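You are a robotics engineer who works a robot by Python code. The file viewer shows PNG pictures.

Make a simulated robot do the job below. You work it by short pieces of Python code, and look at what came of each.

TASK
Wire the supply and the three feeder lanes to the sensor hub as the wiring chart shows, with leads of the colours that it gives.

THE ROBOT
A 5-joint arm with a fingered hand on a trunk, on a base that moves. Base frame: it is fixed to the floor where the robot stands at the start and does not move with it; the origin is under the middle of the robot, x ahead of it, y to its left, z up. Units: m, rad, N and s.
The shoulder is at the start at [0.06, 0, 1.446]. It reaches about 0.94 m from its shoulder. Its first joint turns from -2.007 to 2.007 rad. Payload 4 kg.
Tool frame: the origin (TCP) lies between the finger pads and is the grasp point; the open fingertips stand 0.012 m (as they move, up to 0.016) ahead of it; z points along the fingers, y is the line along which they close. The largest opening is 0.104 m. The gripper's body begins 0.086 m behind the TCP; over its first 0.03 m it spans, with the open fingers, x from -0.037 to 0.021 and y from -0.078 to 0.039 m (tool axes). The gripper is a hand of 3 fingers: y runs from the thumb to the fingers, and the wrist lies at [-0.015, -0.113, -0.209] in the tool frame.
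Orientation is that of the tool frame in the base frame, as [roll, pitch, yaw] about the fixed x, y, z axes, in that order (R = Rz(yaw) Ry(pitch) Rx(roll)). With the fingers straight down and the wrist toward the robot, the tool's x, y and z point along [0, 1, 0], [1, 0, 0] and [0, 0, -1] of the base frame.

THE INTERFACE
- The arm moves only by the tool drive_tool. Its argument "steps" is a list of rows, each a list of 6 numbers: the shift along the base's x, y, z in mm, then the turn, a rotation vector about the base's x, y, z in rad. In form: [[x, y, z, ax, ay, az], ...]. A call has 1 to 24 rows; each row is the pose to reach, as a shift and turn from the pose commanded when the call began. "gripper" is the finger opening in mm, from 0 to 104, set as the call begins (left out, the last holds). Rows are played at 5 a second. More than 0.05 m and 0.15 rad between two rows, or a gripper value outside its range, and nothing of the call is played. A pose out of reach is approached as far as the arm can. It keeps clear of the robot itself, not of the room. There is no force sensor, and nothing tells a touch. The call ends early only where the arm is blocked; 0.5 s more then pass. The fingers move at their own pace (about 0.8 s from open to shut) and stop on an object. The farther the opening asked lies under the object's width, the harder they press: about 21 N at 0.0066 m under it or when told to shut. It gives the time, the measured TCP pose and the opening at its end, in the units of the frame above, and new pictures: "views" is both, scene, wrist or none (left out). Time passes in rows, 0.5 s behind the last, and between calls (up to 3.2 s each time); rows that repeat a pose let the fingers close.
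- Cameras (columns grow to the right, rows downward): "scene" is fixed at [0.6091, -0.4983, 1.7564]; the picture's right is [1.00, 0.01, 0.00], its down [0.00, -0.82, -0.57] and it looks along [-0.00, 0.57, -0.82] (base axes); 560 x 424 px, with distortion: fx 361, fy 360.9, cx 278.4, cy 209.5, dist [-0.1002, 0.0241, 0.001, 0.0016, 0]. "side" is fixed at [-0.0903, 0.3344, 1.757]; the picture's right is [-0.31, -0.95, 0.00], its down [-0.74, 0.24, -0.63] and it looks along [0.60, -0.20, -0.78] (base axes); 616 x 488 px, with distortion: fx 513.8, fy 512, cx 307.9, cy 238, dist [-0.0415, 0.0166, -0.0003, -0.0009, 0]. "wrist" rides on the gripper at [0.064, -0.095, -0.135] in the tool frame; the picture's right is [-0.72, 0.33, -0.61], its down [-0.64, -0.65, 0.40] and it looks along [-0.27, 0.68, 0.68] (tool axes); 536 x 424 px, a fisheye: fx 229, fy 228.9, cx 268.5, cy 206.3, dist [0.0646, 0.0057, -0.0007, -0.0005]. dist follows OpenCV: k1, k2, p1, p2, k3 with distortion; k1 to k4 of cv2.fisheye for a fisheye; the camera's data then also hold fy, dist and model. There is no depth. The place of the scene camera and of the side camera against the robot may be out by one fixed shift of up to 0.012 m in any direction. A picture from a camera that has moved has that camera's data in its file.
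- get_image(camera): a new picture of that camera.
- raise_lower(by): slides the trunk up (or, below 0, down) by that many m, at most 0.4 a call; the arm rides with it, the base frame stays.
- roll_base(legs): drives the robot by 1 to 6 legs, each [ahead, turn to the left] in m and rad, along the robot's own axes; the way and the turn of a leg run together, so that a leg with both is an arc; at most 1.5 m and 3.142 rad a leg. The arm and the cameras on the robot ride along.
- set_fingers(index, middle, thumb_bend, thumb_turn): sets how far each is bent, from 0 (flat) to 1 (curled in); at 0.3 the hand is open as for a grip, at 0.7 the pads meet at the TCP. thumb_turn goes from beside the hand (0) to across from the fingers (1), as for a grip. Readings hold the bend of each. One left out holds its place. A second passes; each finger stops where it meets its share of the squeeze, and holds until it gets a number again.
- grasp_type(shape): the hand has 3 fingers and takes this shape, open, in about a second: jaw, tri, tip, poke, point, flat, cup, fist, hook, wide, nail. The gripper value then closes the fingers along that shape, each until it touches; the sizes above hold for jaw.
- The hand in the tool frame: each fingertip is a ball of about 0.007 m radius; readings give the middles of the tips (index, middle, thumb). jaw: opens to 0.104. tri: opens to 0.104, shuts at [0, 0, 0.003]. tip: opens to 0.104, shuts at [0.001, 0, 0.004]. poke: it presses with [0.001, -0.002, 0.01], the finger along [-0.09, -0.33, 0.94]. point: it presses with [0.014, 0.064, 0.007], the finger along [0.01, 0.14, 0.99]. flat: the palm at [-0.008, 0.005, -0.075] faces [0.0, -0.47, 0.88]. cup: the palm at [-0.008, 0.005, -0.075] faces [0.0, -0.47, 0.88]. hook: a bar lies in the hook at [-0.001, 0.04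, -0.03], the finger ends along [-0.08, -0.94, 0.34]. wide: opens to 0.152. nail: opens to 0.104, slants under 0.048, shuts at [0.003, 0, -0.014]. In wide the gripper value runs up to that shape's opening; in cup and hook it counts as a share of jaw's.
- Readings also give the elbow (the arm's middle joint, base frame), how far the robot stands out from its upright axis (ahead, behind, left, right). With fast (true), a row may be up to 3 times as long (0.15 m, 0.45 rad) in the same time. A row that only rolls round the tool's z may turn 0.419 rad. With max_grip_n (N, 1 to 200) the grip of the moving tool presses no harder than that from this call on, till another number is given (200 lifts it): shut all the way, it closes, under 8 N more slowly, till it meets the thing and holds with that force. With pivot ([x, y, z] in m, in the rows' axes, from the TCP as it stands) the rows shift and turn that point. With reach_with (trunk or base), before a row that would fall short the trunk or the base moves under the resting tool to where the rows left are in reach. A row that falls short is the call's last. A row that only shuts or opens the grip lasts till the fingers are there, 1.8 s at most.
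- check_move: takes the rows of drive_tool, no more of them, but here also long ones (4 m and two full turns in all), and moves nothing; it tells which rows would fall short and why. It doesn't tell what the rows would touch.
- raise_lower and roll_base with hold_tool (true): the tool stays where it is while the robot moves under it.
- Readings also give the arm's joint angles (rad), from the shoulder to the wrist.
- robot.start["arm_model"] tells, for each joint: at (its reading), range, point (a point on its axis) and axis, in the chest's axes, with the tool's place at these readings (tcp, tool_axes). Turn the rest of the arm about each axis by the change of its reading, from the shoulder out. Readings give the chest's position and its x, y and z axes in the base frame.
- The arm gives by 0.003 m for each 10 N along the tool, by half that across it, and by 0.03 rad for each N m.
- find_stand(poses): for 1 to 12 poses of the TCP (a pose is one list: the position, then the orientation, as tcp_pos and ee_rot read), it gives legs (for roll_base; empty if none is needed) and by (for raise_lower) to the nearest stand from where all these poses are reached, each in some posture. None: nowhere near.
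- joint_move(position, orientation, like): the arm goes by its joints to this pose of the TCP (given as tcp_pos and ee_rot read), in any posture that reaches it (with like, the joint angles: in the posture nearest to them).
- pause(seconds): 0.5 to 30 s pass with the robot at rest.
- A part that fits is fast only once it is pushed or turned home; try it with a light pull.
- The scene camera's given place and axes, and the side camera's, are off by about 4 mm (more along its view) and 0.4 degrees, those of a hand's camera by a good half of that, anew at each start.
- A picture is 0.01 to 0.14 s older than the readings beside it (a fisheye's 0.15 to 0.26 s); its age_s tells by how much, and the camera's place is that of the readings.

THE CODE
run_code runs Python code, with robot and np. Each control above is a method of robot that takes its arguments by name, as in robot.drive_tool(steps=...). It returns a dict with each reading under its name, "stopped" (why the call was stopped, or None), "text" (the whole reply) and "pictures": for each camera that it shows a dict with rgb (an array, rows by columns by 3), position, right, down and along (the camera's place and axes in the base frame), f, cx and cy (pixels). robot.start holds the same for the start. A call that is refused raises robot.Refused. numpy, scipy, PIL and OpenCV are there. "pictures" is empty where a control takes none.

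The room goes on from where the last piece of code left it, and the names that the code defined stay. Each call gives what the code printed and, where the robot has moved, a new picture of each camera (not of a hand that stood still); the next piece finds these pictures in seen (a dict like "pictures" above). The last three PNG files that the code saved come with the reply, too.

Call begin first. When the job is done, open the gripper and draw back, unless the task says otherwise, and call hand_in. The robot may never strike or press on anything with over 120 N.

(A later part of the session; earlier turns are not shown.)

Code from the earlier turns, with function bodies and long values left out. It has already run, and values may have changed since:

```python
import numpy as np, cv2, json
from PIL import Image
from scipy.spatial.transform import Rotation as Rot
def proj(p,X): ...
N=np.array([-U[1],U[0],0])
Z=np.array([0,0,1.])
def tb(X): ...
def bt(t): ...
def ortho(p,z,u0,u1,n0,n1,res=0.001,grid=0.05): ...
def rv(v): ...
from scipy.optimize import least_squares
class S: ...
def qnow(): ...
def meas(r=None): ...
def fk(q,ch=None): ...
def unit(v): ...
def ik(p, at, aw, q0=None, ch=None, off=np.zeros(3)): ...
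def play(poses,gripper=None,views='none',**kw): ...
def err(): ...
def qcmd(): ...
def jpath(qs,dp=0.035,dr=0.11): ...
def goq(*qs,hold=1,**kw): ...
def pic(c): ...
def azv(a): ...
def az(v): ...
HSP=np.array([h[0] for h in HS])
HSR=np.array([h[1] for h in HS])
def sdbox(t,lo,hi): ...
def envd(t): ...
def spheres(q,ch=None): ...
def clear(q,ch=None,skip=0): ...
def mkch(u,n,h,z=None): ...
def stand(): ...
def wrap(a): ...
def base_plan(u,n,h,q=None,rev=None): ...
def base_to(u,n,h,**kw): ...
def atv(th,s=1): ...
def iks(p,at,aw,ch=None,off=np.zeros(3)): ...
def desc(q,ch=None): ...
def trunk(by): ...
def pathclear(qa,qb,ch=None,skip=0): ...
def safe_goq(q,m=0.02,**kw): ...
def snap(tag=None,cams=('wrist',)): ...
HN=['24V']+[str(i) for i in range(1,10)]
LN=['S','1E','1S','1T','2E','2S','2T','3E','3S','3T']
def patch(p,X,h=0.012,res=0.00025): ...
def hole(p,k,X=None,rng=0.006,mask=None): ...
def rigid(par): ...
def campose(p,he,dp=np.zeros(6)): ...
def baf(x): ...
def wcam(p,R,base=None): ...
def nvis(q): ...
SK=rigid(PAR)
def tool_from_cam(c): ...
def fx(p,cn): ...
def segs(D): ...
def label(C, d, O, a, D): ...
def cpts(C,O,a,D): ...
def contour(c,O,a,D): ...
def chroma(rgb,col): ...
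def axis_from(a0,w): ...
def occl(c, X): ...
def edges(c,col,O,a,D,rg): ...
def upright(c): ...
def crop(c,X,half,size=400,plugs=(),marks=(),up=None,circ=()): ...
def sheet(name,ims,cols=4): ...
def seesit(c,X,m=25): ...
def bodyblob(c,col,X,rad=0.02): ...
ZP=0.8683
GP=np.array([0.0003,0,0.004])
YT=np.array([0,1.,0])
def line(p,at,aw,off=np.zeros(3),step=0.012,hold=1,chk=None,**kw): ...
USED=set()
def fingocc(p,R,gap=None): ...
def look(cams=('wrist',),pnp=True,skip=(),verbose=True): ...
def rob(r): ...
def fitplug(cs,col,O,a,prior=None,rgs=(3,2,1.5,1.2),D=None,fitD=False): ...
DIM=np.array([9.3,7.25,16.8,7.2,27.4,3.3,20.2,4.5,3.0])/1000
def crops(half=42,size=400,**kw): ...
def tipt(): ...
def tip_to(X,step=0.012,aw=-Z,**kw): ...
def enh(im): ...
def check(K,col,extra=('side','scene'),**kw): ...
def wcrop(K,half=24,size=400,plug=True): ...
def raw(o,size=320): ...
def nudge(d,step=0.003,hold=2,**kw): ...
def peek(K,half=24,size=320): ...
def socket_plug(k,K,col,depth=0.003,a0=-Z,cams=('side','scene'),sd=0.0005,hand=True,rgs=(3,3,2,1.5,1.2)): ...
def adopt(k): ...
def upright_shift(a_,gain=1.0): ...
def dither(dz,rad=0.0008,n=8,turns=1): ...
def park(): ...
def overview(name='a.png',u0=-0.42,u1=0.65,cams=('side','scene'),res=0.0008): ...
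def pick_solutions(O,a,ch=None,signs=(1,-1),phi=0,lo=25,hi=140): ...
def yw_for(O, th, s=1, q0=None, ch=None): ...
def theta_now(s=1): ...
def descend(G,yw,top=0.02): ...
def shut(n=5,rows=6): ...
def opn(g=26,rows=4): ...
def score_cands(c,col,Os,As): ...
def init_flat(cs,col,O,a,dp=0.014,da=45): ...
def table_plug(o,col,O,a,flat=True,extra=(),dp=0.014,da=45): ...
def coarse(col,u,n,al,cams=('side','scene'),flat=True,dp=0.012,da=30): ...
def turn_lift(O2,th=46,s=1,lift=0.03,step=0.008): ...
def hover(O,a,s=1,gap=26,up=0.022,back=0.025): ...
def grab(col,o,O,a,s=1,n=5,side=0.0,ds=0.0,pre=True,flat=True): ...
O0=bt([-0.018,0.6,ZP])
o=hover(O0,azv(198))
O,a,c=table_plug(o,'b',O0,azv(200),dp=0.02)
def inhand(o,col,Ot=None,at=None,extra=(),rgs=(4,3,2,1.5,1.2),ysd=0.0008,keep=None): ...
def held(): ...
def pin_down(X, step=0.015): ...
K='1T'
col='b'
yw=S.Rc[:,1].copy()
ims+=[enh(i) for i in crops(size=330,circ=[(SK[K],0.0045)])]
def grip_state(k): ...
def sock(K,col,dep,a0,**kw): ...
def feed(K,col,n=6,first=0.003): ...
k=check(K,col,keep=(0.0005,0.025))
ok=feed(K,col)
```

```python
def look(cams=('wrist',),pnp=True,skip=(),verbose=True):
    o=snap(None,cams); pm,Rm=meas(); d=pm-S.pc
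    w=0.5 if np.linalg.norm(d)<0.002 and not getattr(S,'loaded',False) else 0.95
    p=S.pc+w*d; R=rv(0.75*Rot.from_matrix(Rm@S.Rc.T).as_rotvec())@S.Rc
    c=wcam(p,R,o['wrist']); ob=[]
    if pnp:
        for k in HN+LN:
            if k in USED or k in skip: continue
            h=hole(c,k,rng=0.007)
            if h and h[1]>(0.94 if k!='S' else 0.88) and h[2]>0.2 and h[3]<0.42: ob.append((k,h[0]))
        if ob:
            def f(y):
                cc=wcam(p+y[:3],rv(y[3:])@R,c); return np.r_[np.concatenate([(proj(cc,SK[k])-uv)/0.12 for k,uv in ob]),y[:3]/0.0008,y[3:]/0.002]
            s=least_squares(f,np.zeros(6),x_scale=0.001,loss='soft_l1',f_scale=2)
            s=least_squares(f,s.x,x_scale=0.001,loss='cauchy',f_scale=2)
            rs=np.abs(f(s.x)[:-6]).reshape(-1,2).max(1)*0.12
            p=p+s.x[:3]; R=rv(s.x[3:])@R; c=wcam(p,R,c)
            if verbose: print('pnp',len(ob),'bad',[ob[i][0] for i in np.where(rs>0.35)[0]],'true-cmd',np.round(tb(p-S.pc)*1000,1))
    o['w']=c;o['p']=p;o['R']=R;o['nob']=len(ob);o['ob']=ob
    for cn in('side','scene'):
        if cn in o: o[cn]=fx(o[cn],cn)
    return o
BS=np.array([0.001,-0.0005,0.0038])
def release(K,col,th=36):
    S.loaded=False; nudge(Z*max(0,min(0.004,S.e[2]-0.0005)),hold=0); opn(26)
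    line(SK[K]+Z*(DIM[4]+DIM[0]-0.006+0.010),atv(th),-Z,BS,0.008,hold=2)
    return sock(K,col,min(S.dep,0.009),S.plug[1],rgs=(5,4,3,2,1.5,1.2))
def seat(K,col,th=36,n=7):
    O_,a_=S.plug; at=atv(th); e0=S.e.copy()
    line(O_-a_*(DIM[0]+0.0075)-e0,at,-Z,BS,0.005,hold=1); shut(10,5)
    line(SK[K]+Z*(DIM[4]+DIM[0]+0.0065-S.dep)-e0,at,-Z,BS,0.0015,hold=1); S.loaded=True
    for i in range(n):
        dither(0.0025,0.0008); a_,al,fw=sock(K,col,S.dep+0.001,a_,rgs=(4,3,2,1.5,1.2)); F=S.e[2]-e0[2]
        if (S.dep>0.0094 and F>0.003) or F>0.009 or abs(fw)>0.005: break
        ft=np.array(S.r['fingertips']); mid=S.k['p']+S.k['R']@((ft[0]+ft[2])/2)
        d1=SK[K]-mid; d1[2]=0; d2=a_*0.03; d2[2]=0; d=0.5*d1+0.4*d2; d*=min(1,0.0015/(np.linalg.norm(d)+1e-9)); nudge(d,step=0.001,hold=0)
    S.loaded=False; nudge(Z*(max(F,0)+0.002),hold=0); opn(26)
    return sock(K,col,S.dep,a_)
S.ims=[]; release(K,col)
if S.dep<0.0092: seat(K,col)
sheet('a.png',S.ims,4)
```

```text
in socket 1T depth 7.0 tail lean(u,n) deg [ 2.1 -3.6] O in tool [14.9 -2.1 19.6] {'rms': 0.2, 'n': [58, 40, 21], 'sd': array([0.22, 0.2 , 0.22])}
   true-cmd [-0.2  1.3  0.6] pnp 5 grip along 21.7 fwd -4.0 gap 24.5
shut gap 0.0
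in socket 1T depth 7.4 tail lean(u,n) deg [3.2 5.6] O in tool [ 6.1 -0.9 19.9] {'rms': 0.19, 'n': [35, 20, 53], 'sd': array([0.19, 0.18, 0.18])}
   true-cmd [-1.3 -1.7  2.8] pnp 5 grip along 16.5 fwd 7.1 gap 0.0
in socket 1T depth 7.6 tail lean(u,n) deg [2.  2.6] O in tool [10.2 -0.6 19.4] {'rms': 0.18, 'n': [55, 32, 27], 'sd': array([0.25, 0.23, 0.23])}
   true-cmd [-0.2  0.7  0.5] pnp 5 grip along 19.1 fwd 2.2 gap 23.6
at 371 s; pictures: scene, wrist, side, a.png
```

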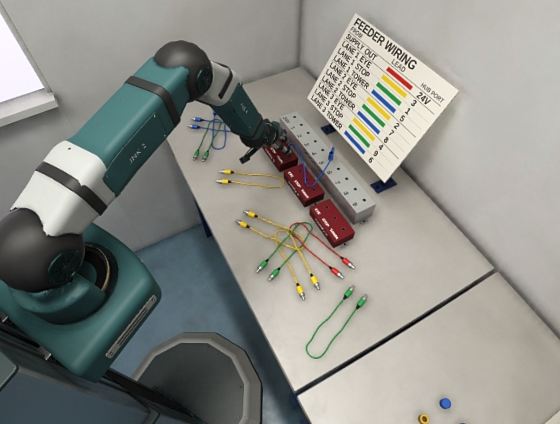

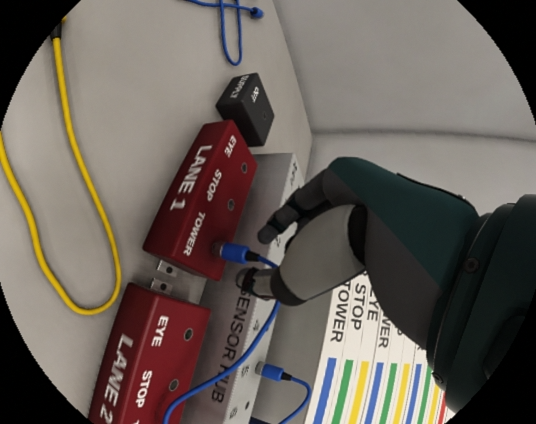

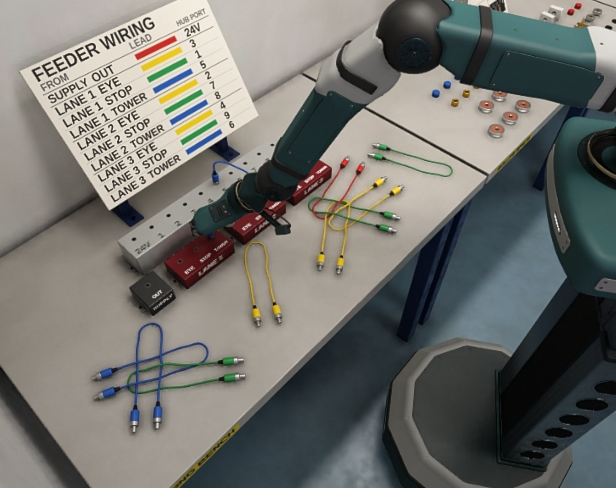

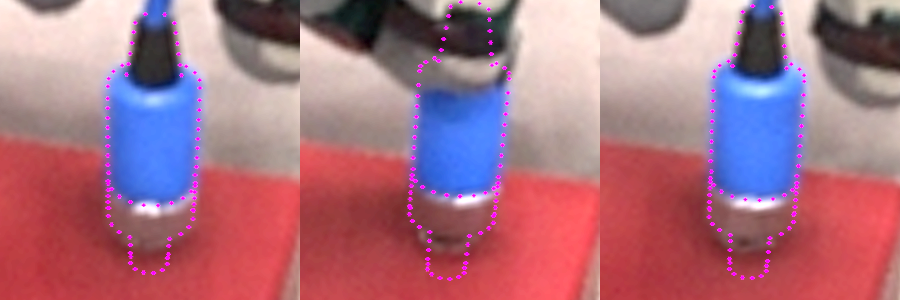

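```python
BB=np.array([0.001,-0.0012,0.0035])
def regrip(K,col,th=38,n=200,fwd=-0.0003):
    at=atv(th); perp=np.array([-at[2],0,at[0]])
    for i in range(2):
        O_,a_=S.plug; line(O_-a_*0.002-S.e,at,-Z,BB+perp*fwd,0.005,hold=1); a_,al,fw=sock(K,col,S.dep,a_)
        if abs(fw-fwd)<0.0009: break
    S.e0=S.e.copy(); shut(n,5); return sock(K,col,S.dep,a_)
def press(K,col,n=8,Fmax=0.009):
    S.loaded=True; a_=S.plug[1]; al0,fw=grip_state(S.k); al=al0; last=S.dep
    for i in range(n):
        d=upright_shift(a_,0.7); m=np.linalg.norm(d); d*=min(1,0.0015/(m+1e-9))
        nudge(d,hold=0); dither(0.002 if m<0.0016 else 0.0007,0.0006); a_,al,fw=sock(K,col,S.dep+0.001,a_,rgs=(4,3,2,1.5,1.2)); F=S.e[2]-S.e0[2]
        if S.dep>0.0095 and S.dep-last<0.0005 and F>0.004: break
        if S.dep>0.0098 and F>0.005: break
        if al<-0.005 or abs(fw)>0.0045 or S.r['finger_gap']<0.004 or F>Fmax: break
        last=S.dep
    S.loaded=False
S.ims=[]; regrip(K,col); press(K,col); release(K,col); sheet('a.png',S.ims,5)
```

```text
in socket 1T depth 7.3 tail lean(u,n) deg [3.1 1.5] O in tool [ 2.6 -2.5  4.8] {'rms': 0.21, 'n': [48, 4, 23], 'sd': array([0.2 , 0.21, 0.16])}
   true-cmd [-1.   0.8  0.8] pnp 5 grip along 2.9 fwd -1.0 gap 23.6
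shut gap 0.0064
in socket 1T depth 7.0 tail lean(u,n) deg [1.1 0.5] O in tool [ 3.  -2.1  4.2] {'rms': 0.14, 'n': [31, 4, 17], 'sd': array([0.23, 0.25, 0.19])}
   true-cmd [-1.4  0.9  0.9] pnp 6 grip along 1.3 fwd -1.3 gap 6.4
in socket 1T depth 7.5 tail lean(u,n) deg [0.4 0.6] O in tool [ 2.9 -1.6  4.5] {'rms': 0.16, 'n': [33, 4, 18], 'sd': array([0.23, 0.26, 0.18])}
   true-cmd [-1.   0.6  2.6] pnp 6 grip along 1.5 fwd -0.7 gap 6.8
in socket 1T depth 7.8 tail lean(u,n) deg [0.9 0.9] O in tool [ 3.  -1.7  4.6] {'rms': 0.15, 'n': [29, 4, 15], 'sd': array([0.25, 0.28, 0.21])}
   true-cmd [-0.8  0.9  4.4] pnp 6 grip along 1.6 fwd -0.8 gap 6.4
in socket 1T depth 10.1 tail lean(u,n) deg [-0.3  2.7] O in tool [ 2.5 -1.2  5. ] {'rms': 0.14, 'n': [28, 0, 17], 'sd': array([0.26, 0.31, 0.26])}
   true-cmd [-0.9  0.9  4.1] pnp 5 grip along 1.8 fwd -0.0 gap 6.3
in socket 1T depth 10.4 tail lean(u,n) deg [-0.1  2.7] O in tool [ 2.3 -1.   5.2] {'rms': 0.12, 'n': [28, 0, 17], 'sd': array([0.25, 0.3 , 0.25])}
   true-cmd [-0.6  1.2  5.9] pnp 5 grip along 1.9 fwd 0.2 gap 6.4
in socket 1T depth 9.7 tail lean(u,n) deg [ 0.8 -2.5] O in tool [15.8 -1.4 22.1] {'rms': 0.22, 'n': [56, 38, 23], 'sd': array([0.21, 0.19, 0.22])}
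   true-cmd [-0.3  0.7  0.4] pnp 6 grip along 24.4 fwd -2.8 gap 25.8
at 392 s; pictures: scene, wrist, side, a.png
```

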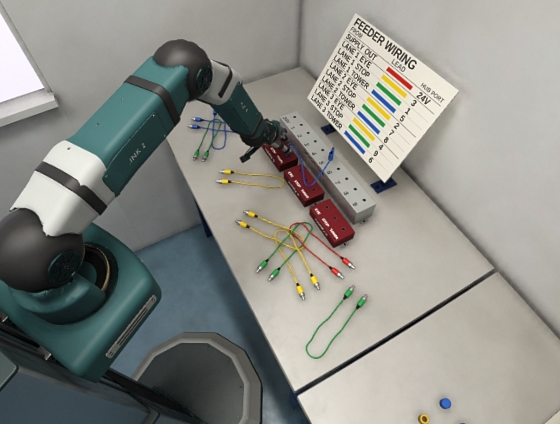

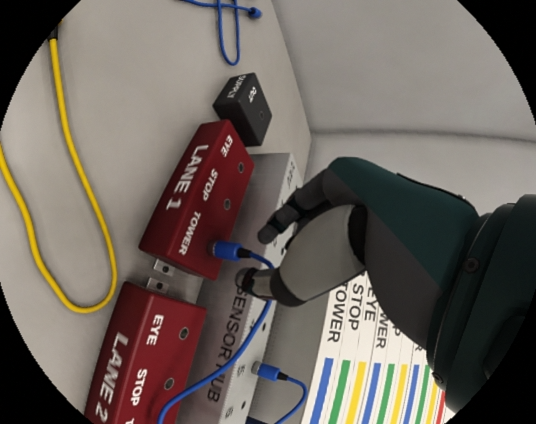

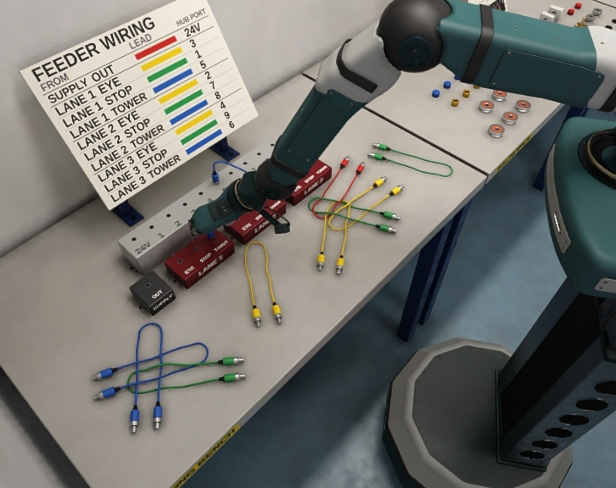

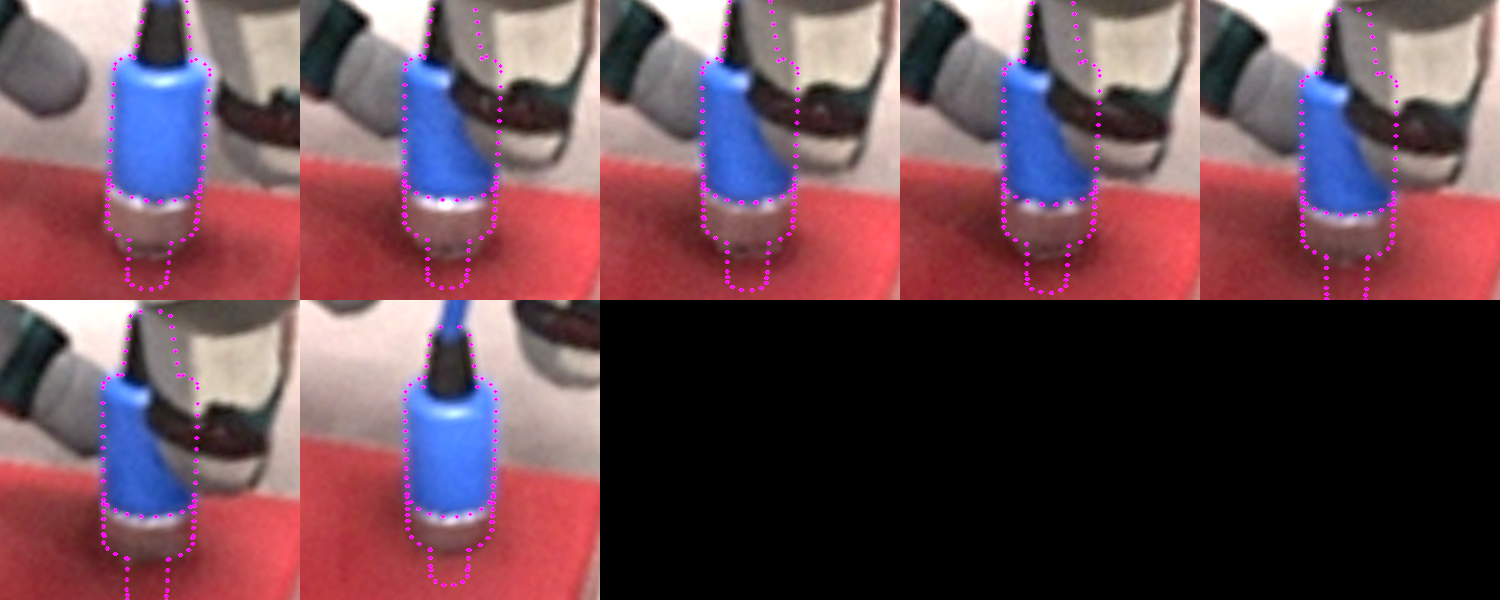

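```python
def retreat(K):
    USED.add(K); nudge(Z*0.003-S.Rc[:,2]*0.035,step=0.01,hold=0); nudge(Z*0.04-N*0.05,step=0.02,hold=0)
    p=S.pc.copy(); t=tb(p)
    if p[2]<1.05: nudge(Z*(1.05-p[2]),step=0.025,hold=0)
def approach(O,a,s=1,rev=False,up=0.15,mis=0):
    ah=rv(Z*np.radians(mis))@unit([a[0],a[1],0]); sols=pick_solutions(O,ah,signs=(s,),lo=36,hi=142)
    for x_ in sols: print('  sol',round(x_[1]),desc(x_[2]))
    s,th,q,yw=max(sols,key=lambda x_:clear(x_[2],None,2)[0])
    qm,e=ik(O+Z*up-ah*0.02*s,YT,yw,q,None,GP); assert e<1e-3,e
    safe_goq(qm,gripper=26,hold=0); return ah
def pick(col,O,a,dest=None,th=42,s=1,mis=0,side=0.0,up=0.15,lift=True,flat=True):
    ah=approach(O,a,s,mis=mis,up=up); o=hover(O,ah,s,up=0.03); O,a,c=table_plug(o,col,O,a,flat=flat,dp=0.012,da=25)
    ok=grab(col,o,O,rv(Z*np.radians(mis))@a,s,side=side,flat=flat) if not mis else grab_mis(col,o,O,a,s,mis)
    if ok and lift:
        turn_lift(S.G if dest is None else bt([dest[0],dest[1],0]),th,s); held(); after_lift(col)
    sheet('a.png',S.ims,5); return ok
def grab_mis(col,o,O,a,s,mis):
    ah=rv(Z*np.radians(mis))@unit([a[0],a[1],0]); yw=unit(np.cross(ah,Z))*s; e=o['p']-S.pc; G=O-e; G[2]=ZP+0.0008-e[2]
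    opn(29,2); descend(G+Z*0.001,yw,0.016); k=look(pnp=False); S.ims=[crop(k['w'],k['p'],45,330)]
    line(G,YT,yw,GP,0.005,hold=1); g=shut(5); S.G=G; k=look(pnp=False); S.ims.append(crop(k['w'],k['p'],45,330)); return 0.006<g<0.0145
def init_hand(o,col,extra=()):
    p,R=o['p'],o['R']; ft=np.array(o['r']['fingertips']); mid=(ft[0]+ft[2])/2; c=dict(o['w'])
    c['occ']=[(cc+R@np.array([0,mid[1],0]),r) for cc,r in fingocc(p,R,ft[0][1]-ft[2][1]-0.0145)]
    th0=np.degrees(np.arctan2(S.at[0],S.at[2])); TH,AL,FW=[v.ravel() for v in np.meshgrid(np.radians(th0+np.arange(-30,31,3)),np.arange(-7,7.1,1)/1000,np.arange(-1,2.6,1)/1000)]
    At=np.c_[np.sin(TH),0*TH,np.cos(TH)]; Ot=mid+At*AL[:,None]+np.c_[-np.cos(TH),0*TH,np.sin(TH)]*FW[:,None]
    sc=score_cands(c,col,p+Ot@R.T,At@R.T)-0.5*((TH-np.radians(th0))/0.5)**2; i=sc.argmax(); S.Ot,S.at=Ot[i],At[i]
def after_lift(col):
    k=look(('wrist','side','scene')); init_hand(k,col); inhand(k,col,extra=('side','scene'),rgs=(5,4,3,2,1.5)); S.ims+=crops(size=330)
def carry(K,col,via=None):
    S.ims=[]; yw=S.Rc[:,1].copy(); t=tb(S.pc+S.Rc@GP)
    line(bt([t[0],t[1],0.96]),YT,unit([yw[0],yw[1],0]),GP,0.012,hold=0); held()
    if via is not None: pin_down(bt(via))
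    pin_down(SK[K]+Z*0.045-N*0.025)
    k=check(K,col,keep=(0.0012,0.06),rgs=(5,4,3,2,1.5)); S.ims+=[enh(i) for i in crops(size=300,circ=[(SK[K],0.0045)])]
    tip_to(SK[K]+Z*0.005-S.e,0.008,chk=0.003,hold=2); held()
    play([(S.pc,S.Rc)]*2,gripper=0,max_grip_n=8); held()
    k=check(K,col,keep=(0.0007,0.035)); S.ims+=[enh(i) for i in crops(size=300,circ=[(SK[K],0.0045)])]
    sheet('a.png',S.ims,3)
def start(K,col):
    S.ims=[]; e0=S.e.copy(); S.e0=e0
    tip_to(SK[K]+Z*0.0008-S.e,0.003,hold=1); S.loaded=True; al0=grip_state(S.k)[0]; z0=S.pc[2]-0.0008
    dither(0.0036,0.0005); a_,al,fw=sock(K,col,0.002,-Z)
    for i in range(3):
        kin=(z0-S.pc[2])-(S.e[2]-e0[2])-(al0-al); print('   kinematic depth %.1f'%(kin*1000))
        if S.dep>0.0042 and kin>0.003: break
        if abs(fw)>0.004 or al<al0-0.003 or S.e[2]-e0[2]>0.0035: break
        d=upright_shift(a_,0.6); d*=min(1,0.0012/(np.linalg.norm(d)+1e-9)); nudge(d,hold=0); dither(0.0016,0.0006); a_,al,fw=sock(K,col,S.dep+0.001,a_,rgs=(4,3,2,1.5,1.2))
    S.loaded=False; return S.dep>0.003 and kin>0.002
def finish(K,col):
    release(K,col)
    for j in range(2):
        if S.dep>0.0093 and j: break
        assert S.dep>0.001
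        regrip(K,col); press(K,col); release(K,col)
    return S.dep>0.0091
def insert(K,col):
    ok=start(K,col)
    try:
        if ok: ok=finish(K,col)
    finally: sheet('b.png',S.ims,6)
    print('SEATED' if ok else 'NOT SEATED',K); return ok
retreat('1T'); park(); S.side=fx(pic('side'),'side'); S.scene=fx(pic('scene'),'scene')
O,a=coarse('y',-0.017,0.515,240,('side',)); coarse('y',0.015,0.488,240,('side',))
ok=pick('y',O,a,dest=(-0.035,0.545))
```

```text
park [0.111 0.523 1.051]
coarse [-0.0186  0.5088  0.8683] az 236 a_z 0.00 score 6.8 {'rms': 0.31, 'n': [73], 'sd': array([0.29, 0.14, 0.3 ])}
coarse [0.015  0.4843 0.8683] az 240 a_z -0.00 score 6.6 {'rms': 0.27, 'n': [76], 'sd': array([0.29, 0.15, 0.3 ])}
  sol 98 q=[-0.25  1.28  1.61 -0.41 -0.23] psi=136 zaz=56 yaz=146 clr=(0.0191, 'table', 2)
plug [-0.0173  0.5099  0.8683] az 236.3 a_z 0.000 score 10.6 {'rms': 0.28, 'n': [78], 'sd': array([0.1 , 0.09, 0.1 ])}
plug [-0.0181  0.5103  0.8683] az 235.3 a_z 0.000 score 8.2 {'rms': 0.26, 'n': [50], 'sd': array([0.16, 0.11, 0.1 ])}
   off along -0.0 side 1.1 yaw -1
shut gap 0.0073
lifted gap 0.0081 theta 42
pnp 8 bad [] true-cmd [-0.5  0.8  0.1]
inhand O [-0.  -0.1  3.9] th 52.2 ay -5.2 tip [21.6 -2.5 20.6] fwd 0.0 gap 0.0081 {'rms': 0.3, 'n': [53, 56, 24], 'sd': array([0.15, 0.26, 0.34])}
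at 417 s; pictures: scene, wrist, side, a.png
```

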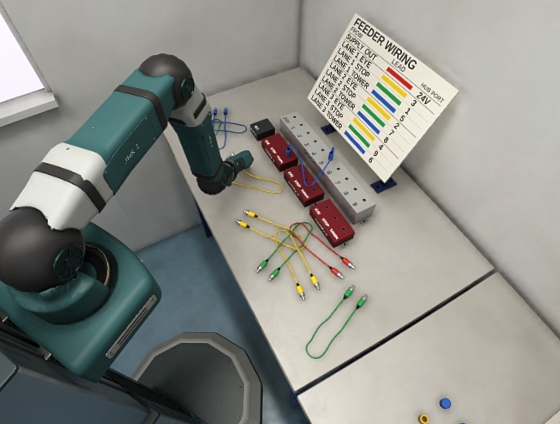

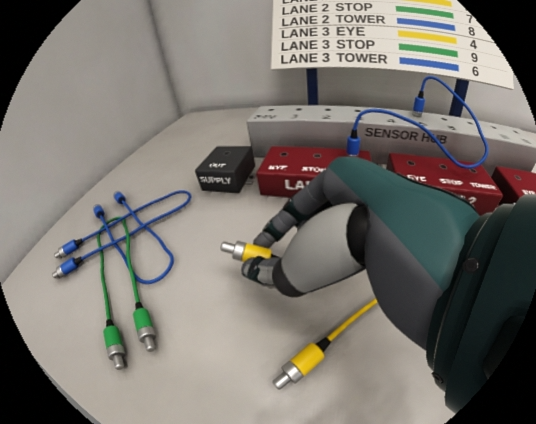

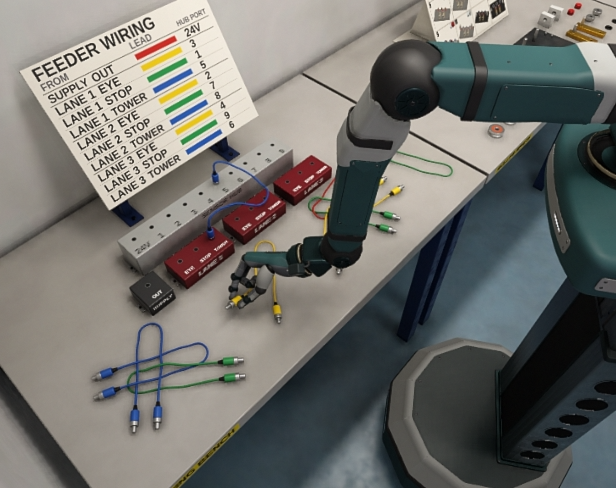

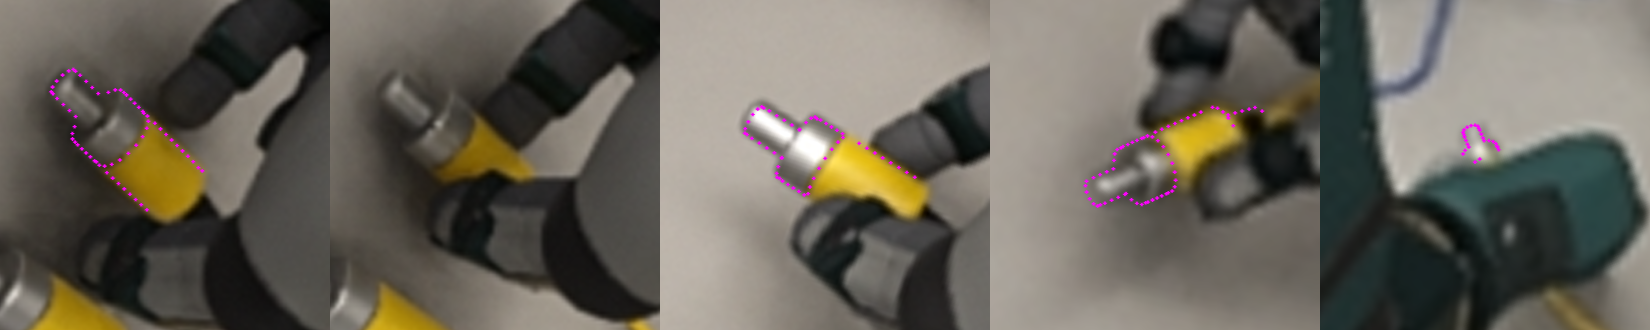

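```python
K='1E'; col='y'; carry(K,col)
```

```text
q=[-0.15  1.31  1.41 -0.7  -1.06] psi=130 zaz=89 yaz=175 clr=(0.072, 'lanes', 3) (0.0634, 'lanes', 3)
pnp 4 bad [] true-cmd [-1.1  1.5  0.7]
inhand O [0.7 0.1 4.2] th 56.2 ay 0.3 tip [23.5  0.3 19.5] fwd 0.5 gap 0.0056 {'rms': 0.33, 'n': [50, 0, 31], 'sd': array([0.21, 0.32, 0.14])}
  tip-socket [ -4.1 -25.3  45.1] axis [-0.1   -0.06  -0.993]
pnp 1 bad [] true-cmd [0.2 0.1 2.1]
inhand O [0.6 0.3 4.3] th 57.4 ay 0.9 tip [23.6  0.7 19.1] fwd 0.5 gap 0.0057 {'rms': 0.24, 'n': [42, 14, 29], 'sd': array([0.16, 0.23, 0.12])}
  tip-socket [ 0.8 -1.9  6.5] axis [-0.011 -0.024 -1.   ]
at 429 s; pictures: scene, wrist, side, a.png
```

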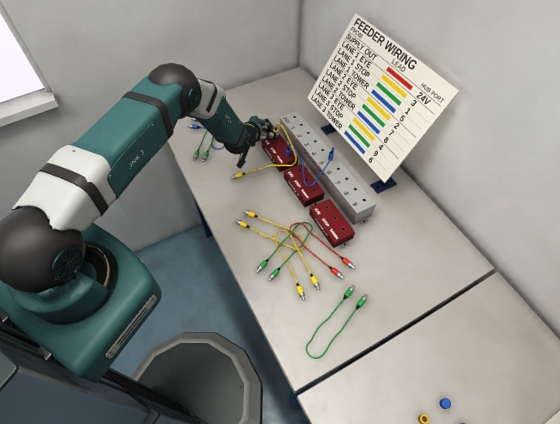

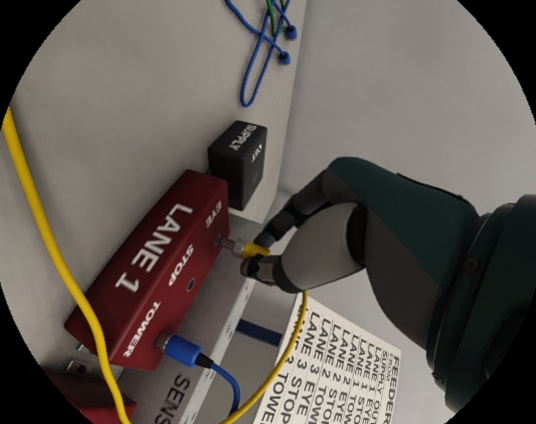

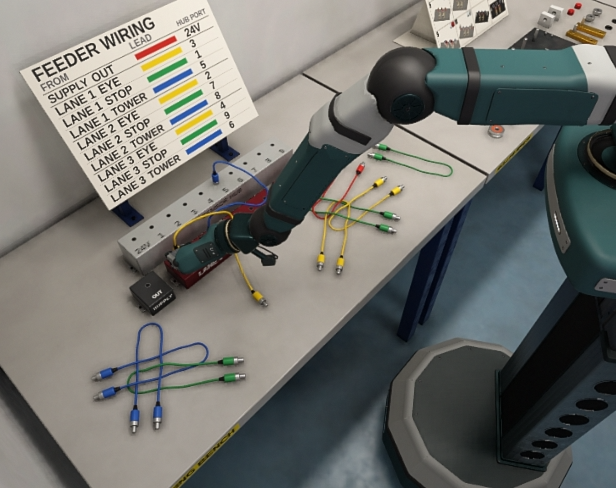

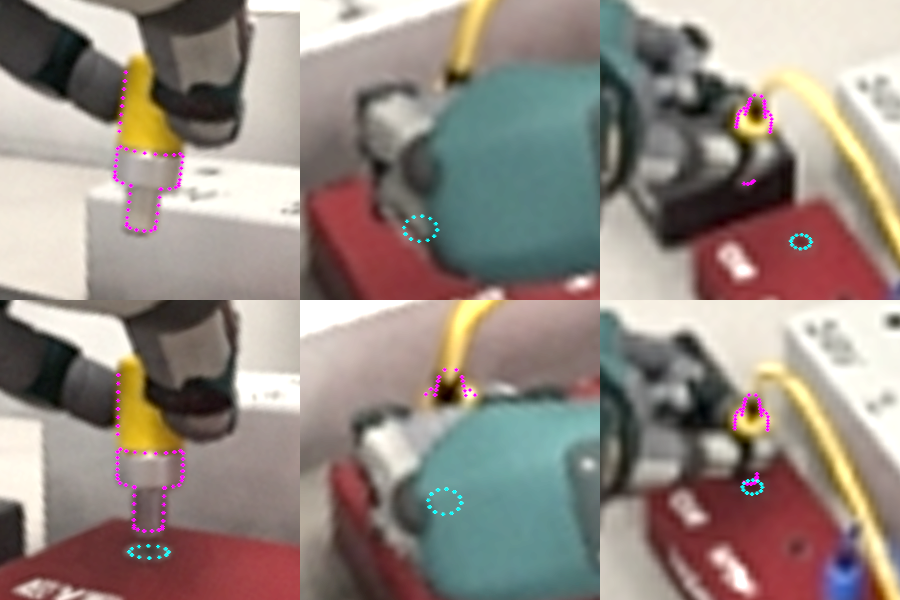

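```python
def held(): 
    g=S.r['finger_gap']; assert 0.0042<g<0.0135,('lost',g)
def check(K,col,extra=('side','scene'),**kw):
    k=look(('wrist',)+tuple(extra)); O_,a_=inhand(k,col,extra=extra,**kw)
    S.e=k['p']-S.pc; S.eR=k['R']@S.Rc.T; S.d=O_+a_*DIM[4]-SK[K]; S.k=k
    print('  tip-socket',np.round(tb(S.d)*1000,1),'axis',np.round(tb(a_),3),[x_[0] for x_ in k['ob']]); return k
tip_to(SK[K]+Z*0.0055-S.e,0.004,hold=2); check(K,col,keep=(0.0005,0.025))
ok=insert(K,col)
```

```text
pnp 1 bad [] true-cmd [-0.1  0.4  0.8]
inhand O [0.6 0.3 4.3] th 57.6 ay 1.1 tip [23.8  0.8 18.9] fwd 0.4 gap 0.0057 {'rms': 0.25, 'n': [43, 16, 35], 'sd': array([0.13, 0.18, 0.11])}
  tip-socket [-0.4  0.1  4.2] axis [-0.003 -0.008 -1.   ] ['1S']
in socket 1E depth 1.2 tail lean(u,n) deg [-0.3 -1.1] O in tool [-0.1  0.3  3.3] {'rms': 0.3, 'n': [36, 18, 25], 'sd': array([0.15, 0.19, 0.14])}
   true-cmd [0.2 0.4 1.3] pnp 0 grip along -0.7 fwd 0.0 gap 7.1
   kinematic depth 2.1
in socket 1E depth 2.1 tail lean(u,n) deg [-0.5 -0.1] O in tool [-0.5  0.2  3.3] {'rms': 0.29, 'n': [35, 20, 29], 'sd': array([0.15, 0.18, 0.14])}
   true-cmd [-0.6  0.1  1.7] pnp 1 grip along -0.4 fwd 0.3 gap 5.2
   kinematic depth 3.6
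in socket 1E depth 2.6 tail lean(u,n) deg [0.1 0.6] O in tool [-0.6  0.3  3.3] {'rms': 0.27, 'n': [32, 19, 23], 'sd': array([0.15, 0.18, 0.15])}
   true-cmd [-0.3  0.4  2.6] pnp 1 grip along -0.6 fwd 0.4 gap 5.2
   kinematic depth 4.2
in socket 1E depth 3.7 tail lean(u,n) deg [0.1 0.2] O in tool [-0.7  0.5  3.7] {'rms': 0.26, 'n': [30, 19, 25], 'sd': array([0.15, 0.18, 0.15])}
   true-cmd [-0.1 -0.   3.3] pnp 1 grip along -0.4 fwd 0.7 gap 6.4
in socket 1E depth 3.6 tail lean(u,n) deg [ 2.2 -3. ] O in tool [11.8 -1.9 17.3] {'rms': 0.25, 'n': [56, 24, 25], 'sd': array([0.32, 0.37, 0.33])}
   true-cmd [-0.5 -0.   0.3] pnp 2 grip along 18.1 fwd -1.8 gap 23.8
in socket 1E depth 3.4 tail lean(u,n) deg [ 2.1 -1.4] O in tool [ 2.1 -1.   5.1] {'rms': 0.19, 'n': [48, 0, 20], 'sd': array([0.21, 0.26, 0.18])}
   true-cmd [-0.5  0.3  0.5] pnp 3 grip along 2.6 fwd -0.5 gap 23.8
shut gap 0.0073
in socket 1E depth 3.2 tail lean(u,n) deg [ 3.  -3.7] O in tool [ 3.  -2.1  4.1] {'rms': 0.19, 'n': [34, 0, 16], 'sd': array([0.33, 0.44, 0.31])}
   true-cmd [-0.9  0.6  0.4] pnp 3 grip along 1.9 fwd -1.0 gap 7.3
in socket 1E depth 3.7 tail lean(u,n) deg [ 1.6 -2.3] O in tool [ 3.  -2.2  4. ] {'rms': 0.2, 'n': [33, 0, 17], 'sd': array([0.31, 0.42, 0.3 ])}
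   true-cmd [-0.7  0.2  1.9] pnp 3 grip along 2.0 fwd -0.7 gap 7.1
in socket 1E depth 4.2 tail lean(u,n) deg [1.5 0.1] O in tool [ 3.1 -2.2  4.2] {'rms': 0.19, 'n': [37, 1, 17], 'sd': array([0.23, 0.3 , 0.2 ])}
   true-cmd [-0.3  0.3  3.6] pnp 3 grip along 1.4 fwd -0.9 gap 6.9
in socket 1E depth 4.8 tail lean(u,n) deg [0.8 0.7] O in tool [ 3.  -2.5  3.7] {'rms': 0.17, 'n': [35, 0, 17], 'sd': array([0.22, 0.28, 0.19])}
   true-cmd [-0.3  0.9  4.6] pnp 3 grip along 1.1 fwd -1.1 gap 6.9
in socket 1E depth 5.9 tail lean(u,n) deg [ 0.4 -0.4] O in tool [ 2.4 -2.1  4.3] {'rms': 0.24, 'n': [36, 0, 20], 'sd': array([0.21, 0.28, 0.19])}
   true-cmd [-0.1 -0.2  5.7] pnp 3 grip along 1.7 fwd -0.8 gap 6.9
in socket 1E depth 9.2 tail lean(u,n) deg [1.8 0.1] O in tool [ 2.6 -2.7  3.6] {'rms': 0.21, 'n': [32, 0, 18], 'sd': array([0.25, 0.34, 0.26])}
   true-cmd [-0.   0.6  3.9] pnp 3 grip along 1.7 fwd -0.2 gap 7.6
in socket 1E depth 9.8 tail lean(u,n) deg [0.4 0.2] O in tool [ 2.2 -2.7  3.6] {'rms': 0.23, 'n': [28, 0, 18], 'sd': array([0.26, 0.36, 0.27])}
   true-cmd [-0.1  0.3  5. ] pnp 3 grip along 1.5 fwd -0.5 gap 7.8
in socket 1E depth 10.1 tail lean(u,n) deg [-0.3  1.6] O in tool [ 1.5 -2.4  4. ] {'rms': 0.22, 'n': [28, 0, 20], 'sd': array([0.25, 0.34, 0.26])}
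   true-cmd [-0.1 -0.   6.7] pnp 3 grip along 1.4 fwd 0.2 gap 7.8
in socket 1E depth 9.7 tail lean(u,n) deg [ 1.7 -3.7] O in tool [16.3 -1.1 22.5] {'rms': 0.25, 'n': [55, 34, 27], 'sd': array([0.22, 0.25, 0.25])}
   true-cmd [-0.1  0.4  1.1] pnp 1 grip along 24.8 fwd -3.5 gap 26.9
SEATED 1E
at 478 s; pictures: scene, wrist, side, b.png
```

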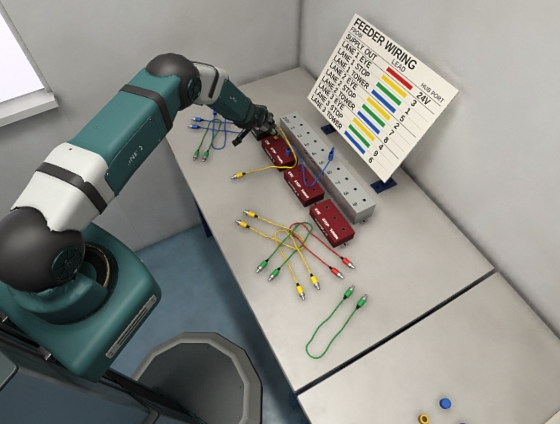

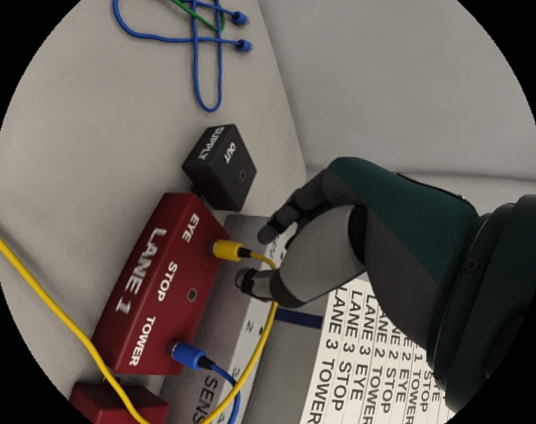

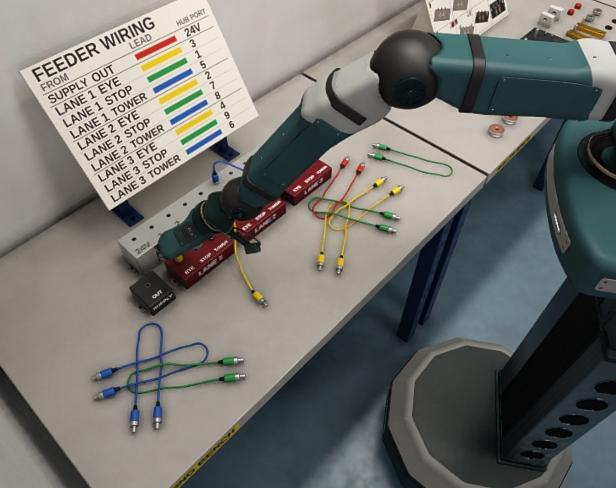

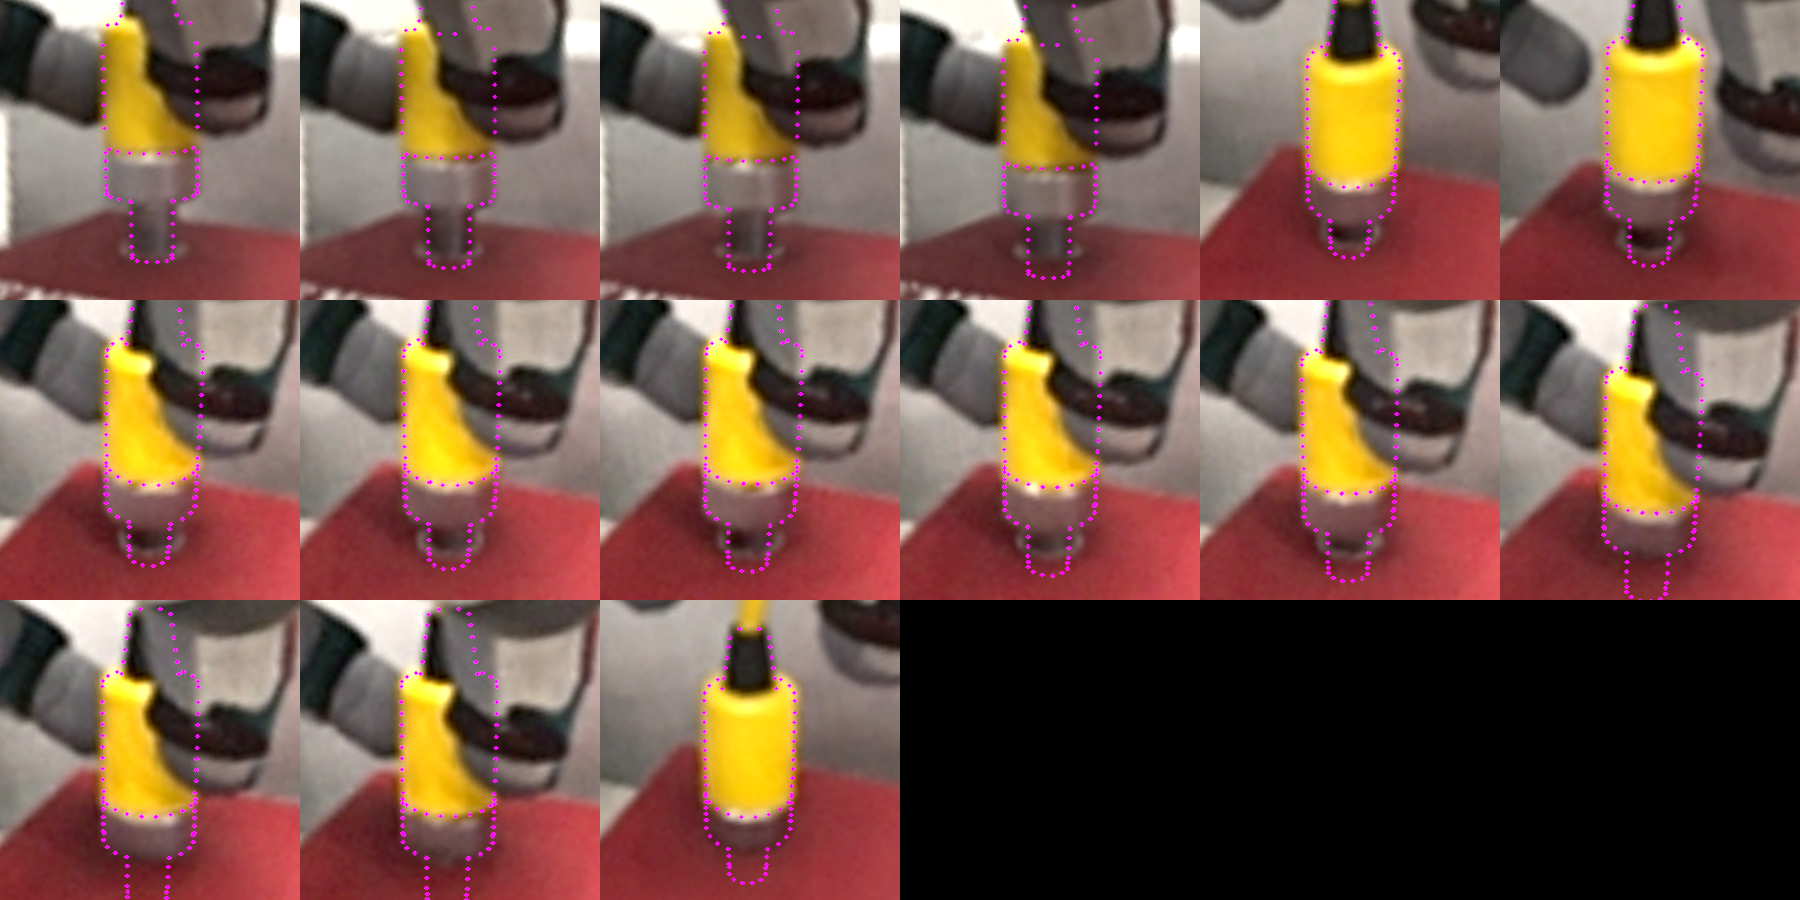

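```python
import io, contextlib
def sock(K,col,dep,a0,**kw):
    k=look(('wrist','side','scene'),skip=(K,),verbose=False)
    with contextlib.redirect_stdout(io.StringIO()): O_,a_=socket_plug(k,K,col,dep,a0,**kw)
    S.k=k; S.e=k['p']-S.pc; al,fw=grip_state(k)
    print(' dep %.1f lean %.0f,%.0f give %.1f pnp %d al %.1f fw %.1f gap %.0f'%(S.dep*1000,*np.degrees(-tb(a_)[:2]),S.e[2]*1000,k['nob'],al*1000,fw*1000,k['r']['finger_gap']*1000))
    S.ims.append(enh(crop(k['w'],SK[K]+Z*0.016,30,220,[S.plug],up=Z))); return a_,al,fw
def insert(K,col):
    ok=start(K,col)
    try:
        if ok: ok=finish(K,col)
    finally:
        ims=S.ims if len(S.ims)<=6 else [S.ims[i] for i in np.linspace(0,len(S.ims)-1,6).round().astype(int)]
        sheet('b.png',ims+[enh(crop(S.k['w'],SK[K]+Z*0.012,24,220,up=Z))],7)
    print('SEATED' if ok else 'NOT SEATED',K); return ok
def overview(name='c.png',u0=-0.42,u1=0.65,cams=('side',),res=0.0009):
    ims=[]
    for cn in ('side','scene'):
        c=fx(pic(cn),cn); setattr(S,cn,c)
        if cn in cams: ims.append(ortho(c,ZP,u0,u1,0.37,0.89,res))
    Image.fromarray(np.vstack(ims)).save(name)
def park(yaw=None):
    q=qcmd(); qp=np.array([q[0] if yaw is None else yaw,0.6,2.3,-0.7,q[4]]); safe_goq(qp)
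retreat('1E'); park(0.2); overview()
```

```text
at 484 s; pictures: scene, wrist, side, c.png
```

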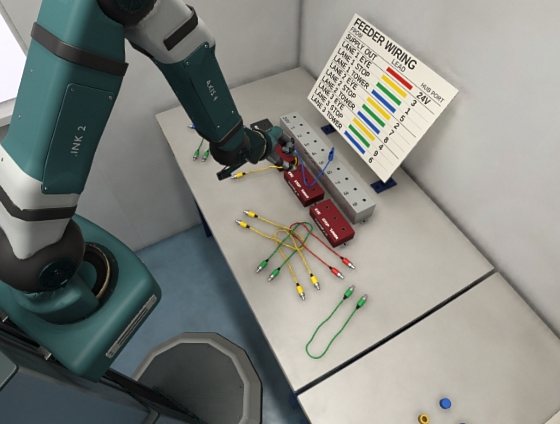

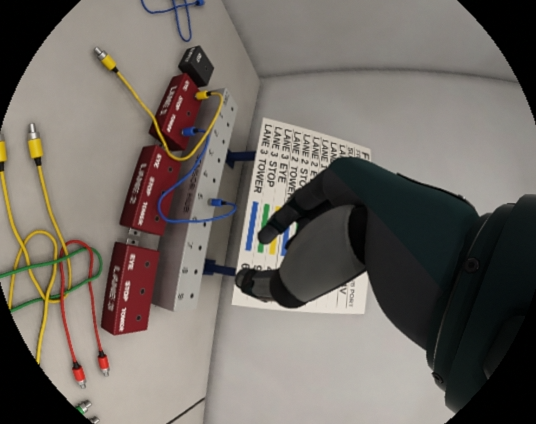

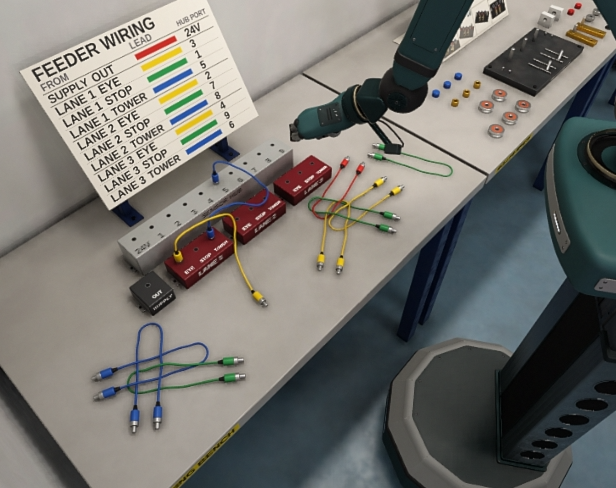

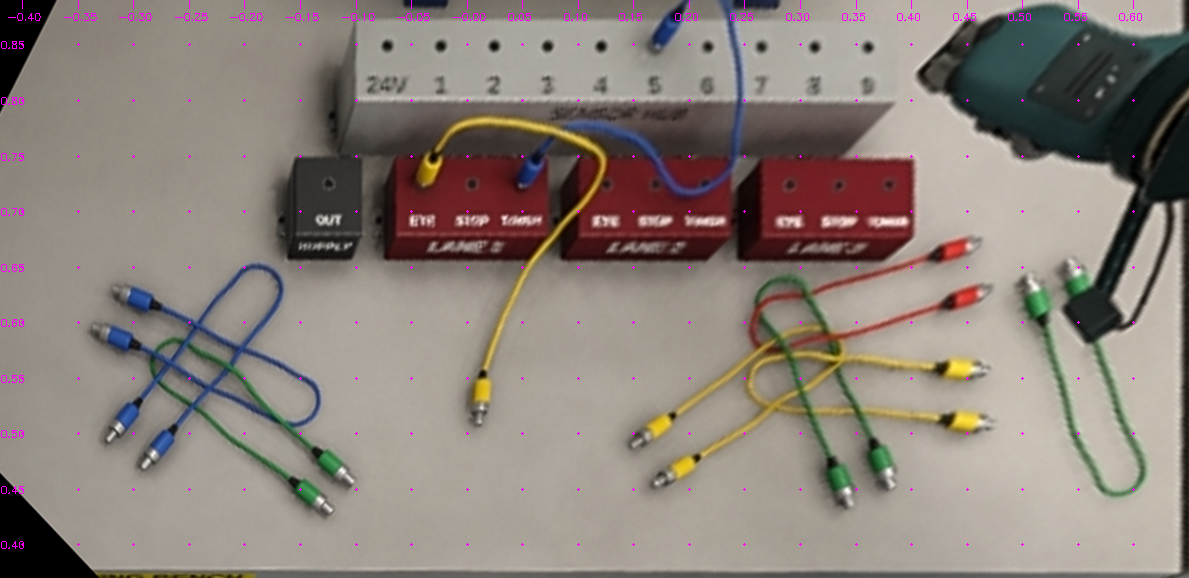

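```python
O,a=coarse('y',0.013,0.538,266,('side',))
ok=pick('y',O,a,dest=(-0.025,0.575),mis=-10)
```

```text
coarse [0.0129 0.5354 0.8683] az 265 a_z -0.00 score 7.1 {'rms': 0.34, 'n': [76], 'sd': array([0.29, 0.17, 0.3 ])}
  sol 117 q=[-0.21  1.3   1.68 -0.63 -0.7 ] psi=134 zaz=75 yaz=165 clr=(0.017, 'table', 2)
plug [0.0135 0.5355 0.8683] az 265.3 a_z -0.001 score 9.1 {'rms': 0.23, 'n': [67], 'sd': array([0.12, 0.13, 0.1 ])}
shut gap 0.0102
lifted gap 0.0101 theta 42
pnp 9 bad [] true-cmd [-0.9  0.4  1. ]
inhand O [-1.7 -2.8  2. ] th 43.1 ay -7.2 tip [16.9 -6.2 21.8] fwd 0.1 gap 0.0101 {'rms': 0.3, 'n': [48, 51, 17], 'sd': array([0.17, 0.24, 0.34])}
at 508 s; pictures: scene, wrist, side, a.png
```

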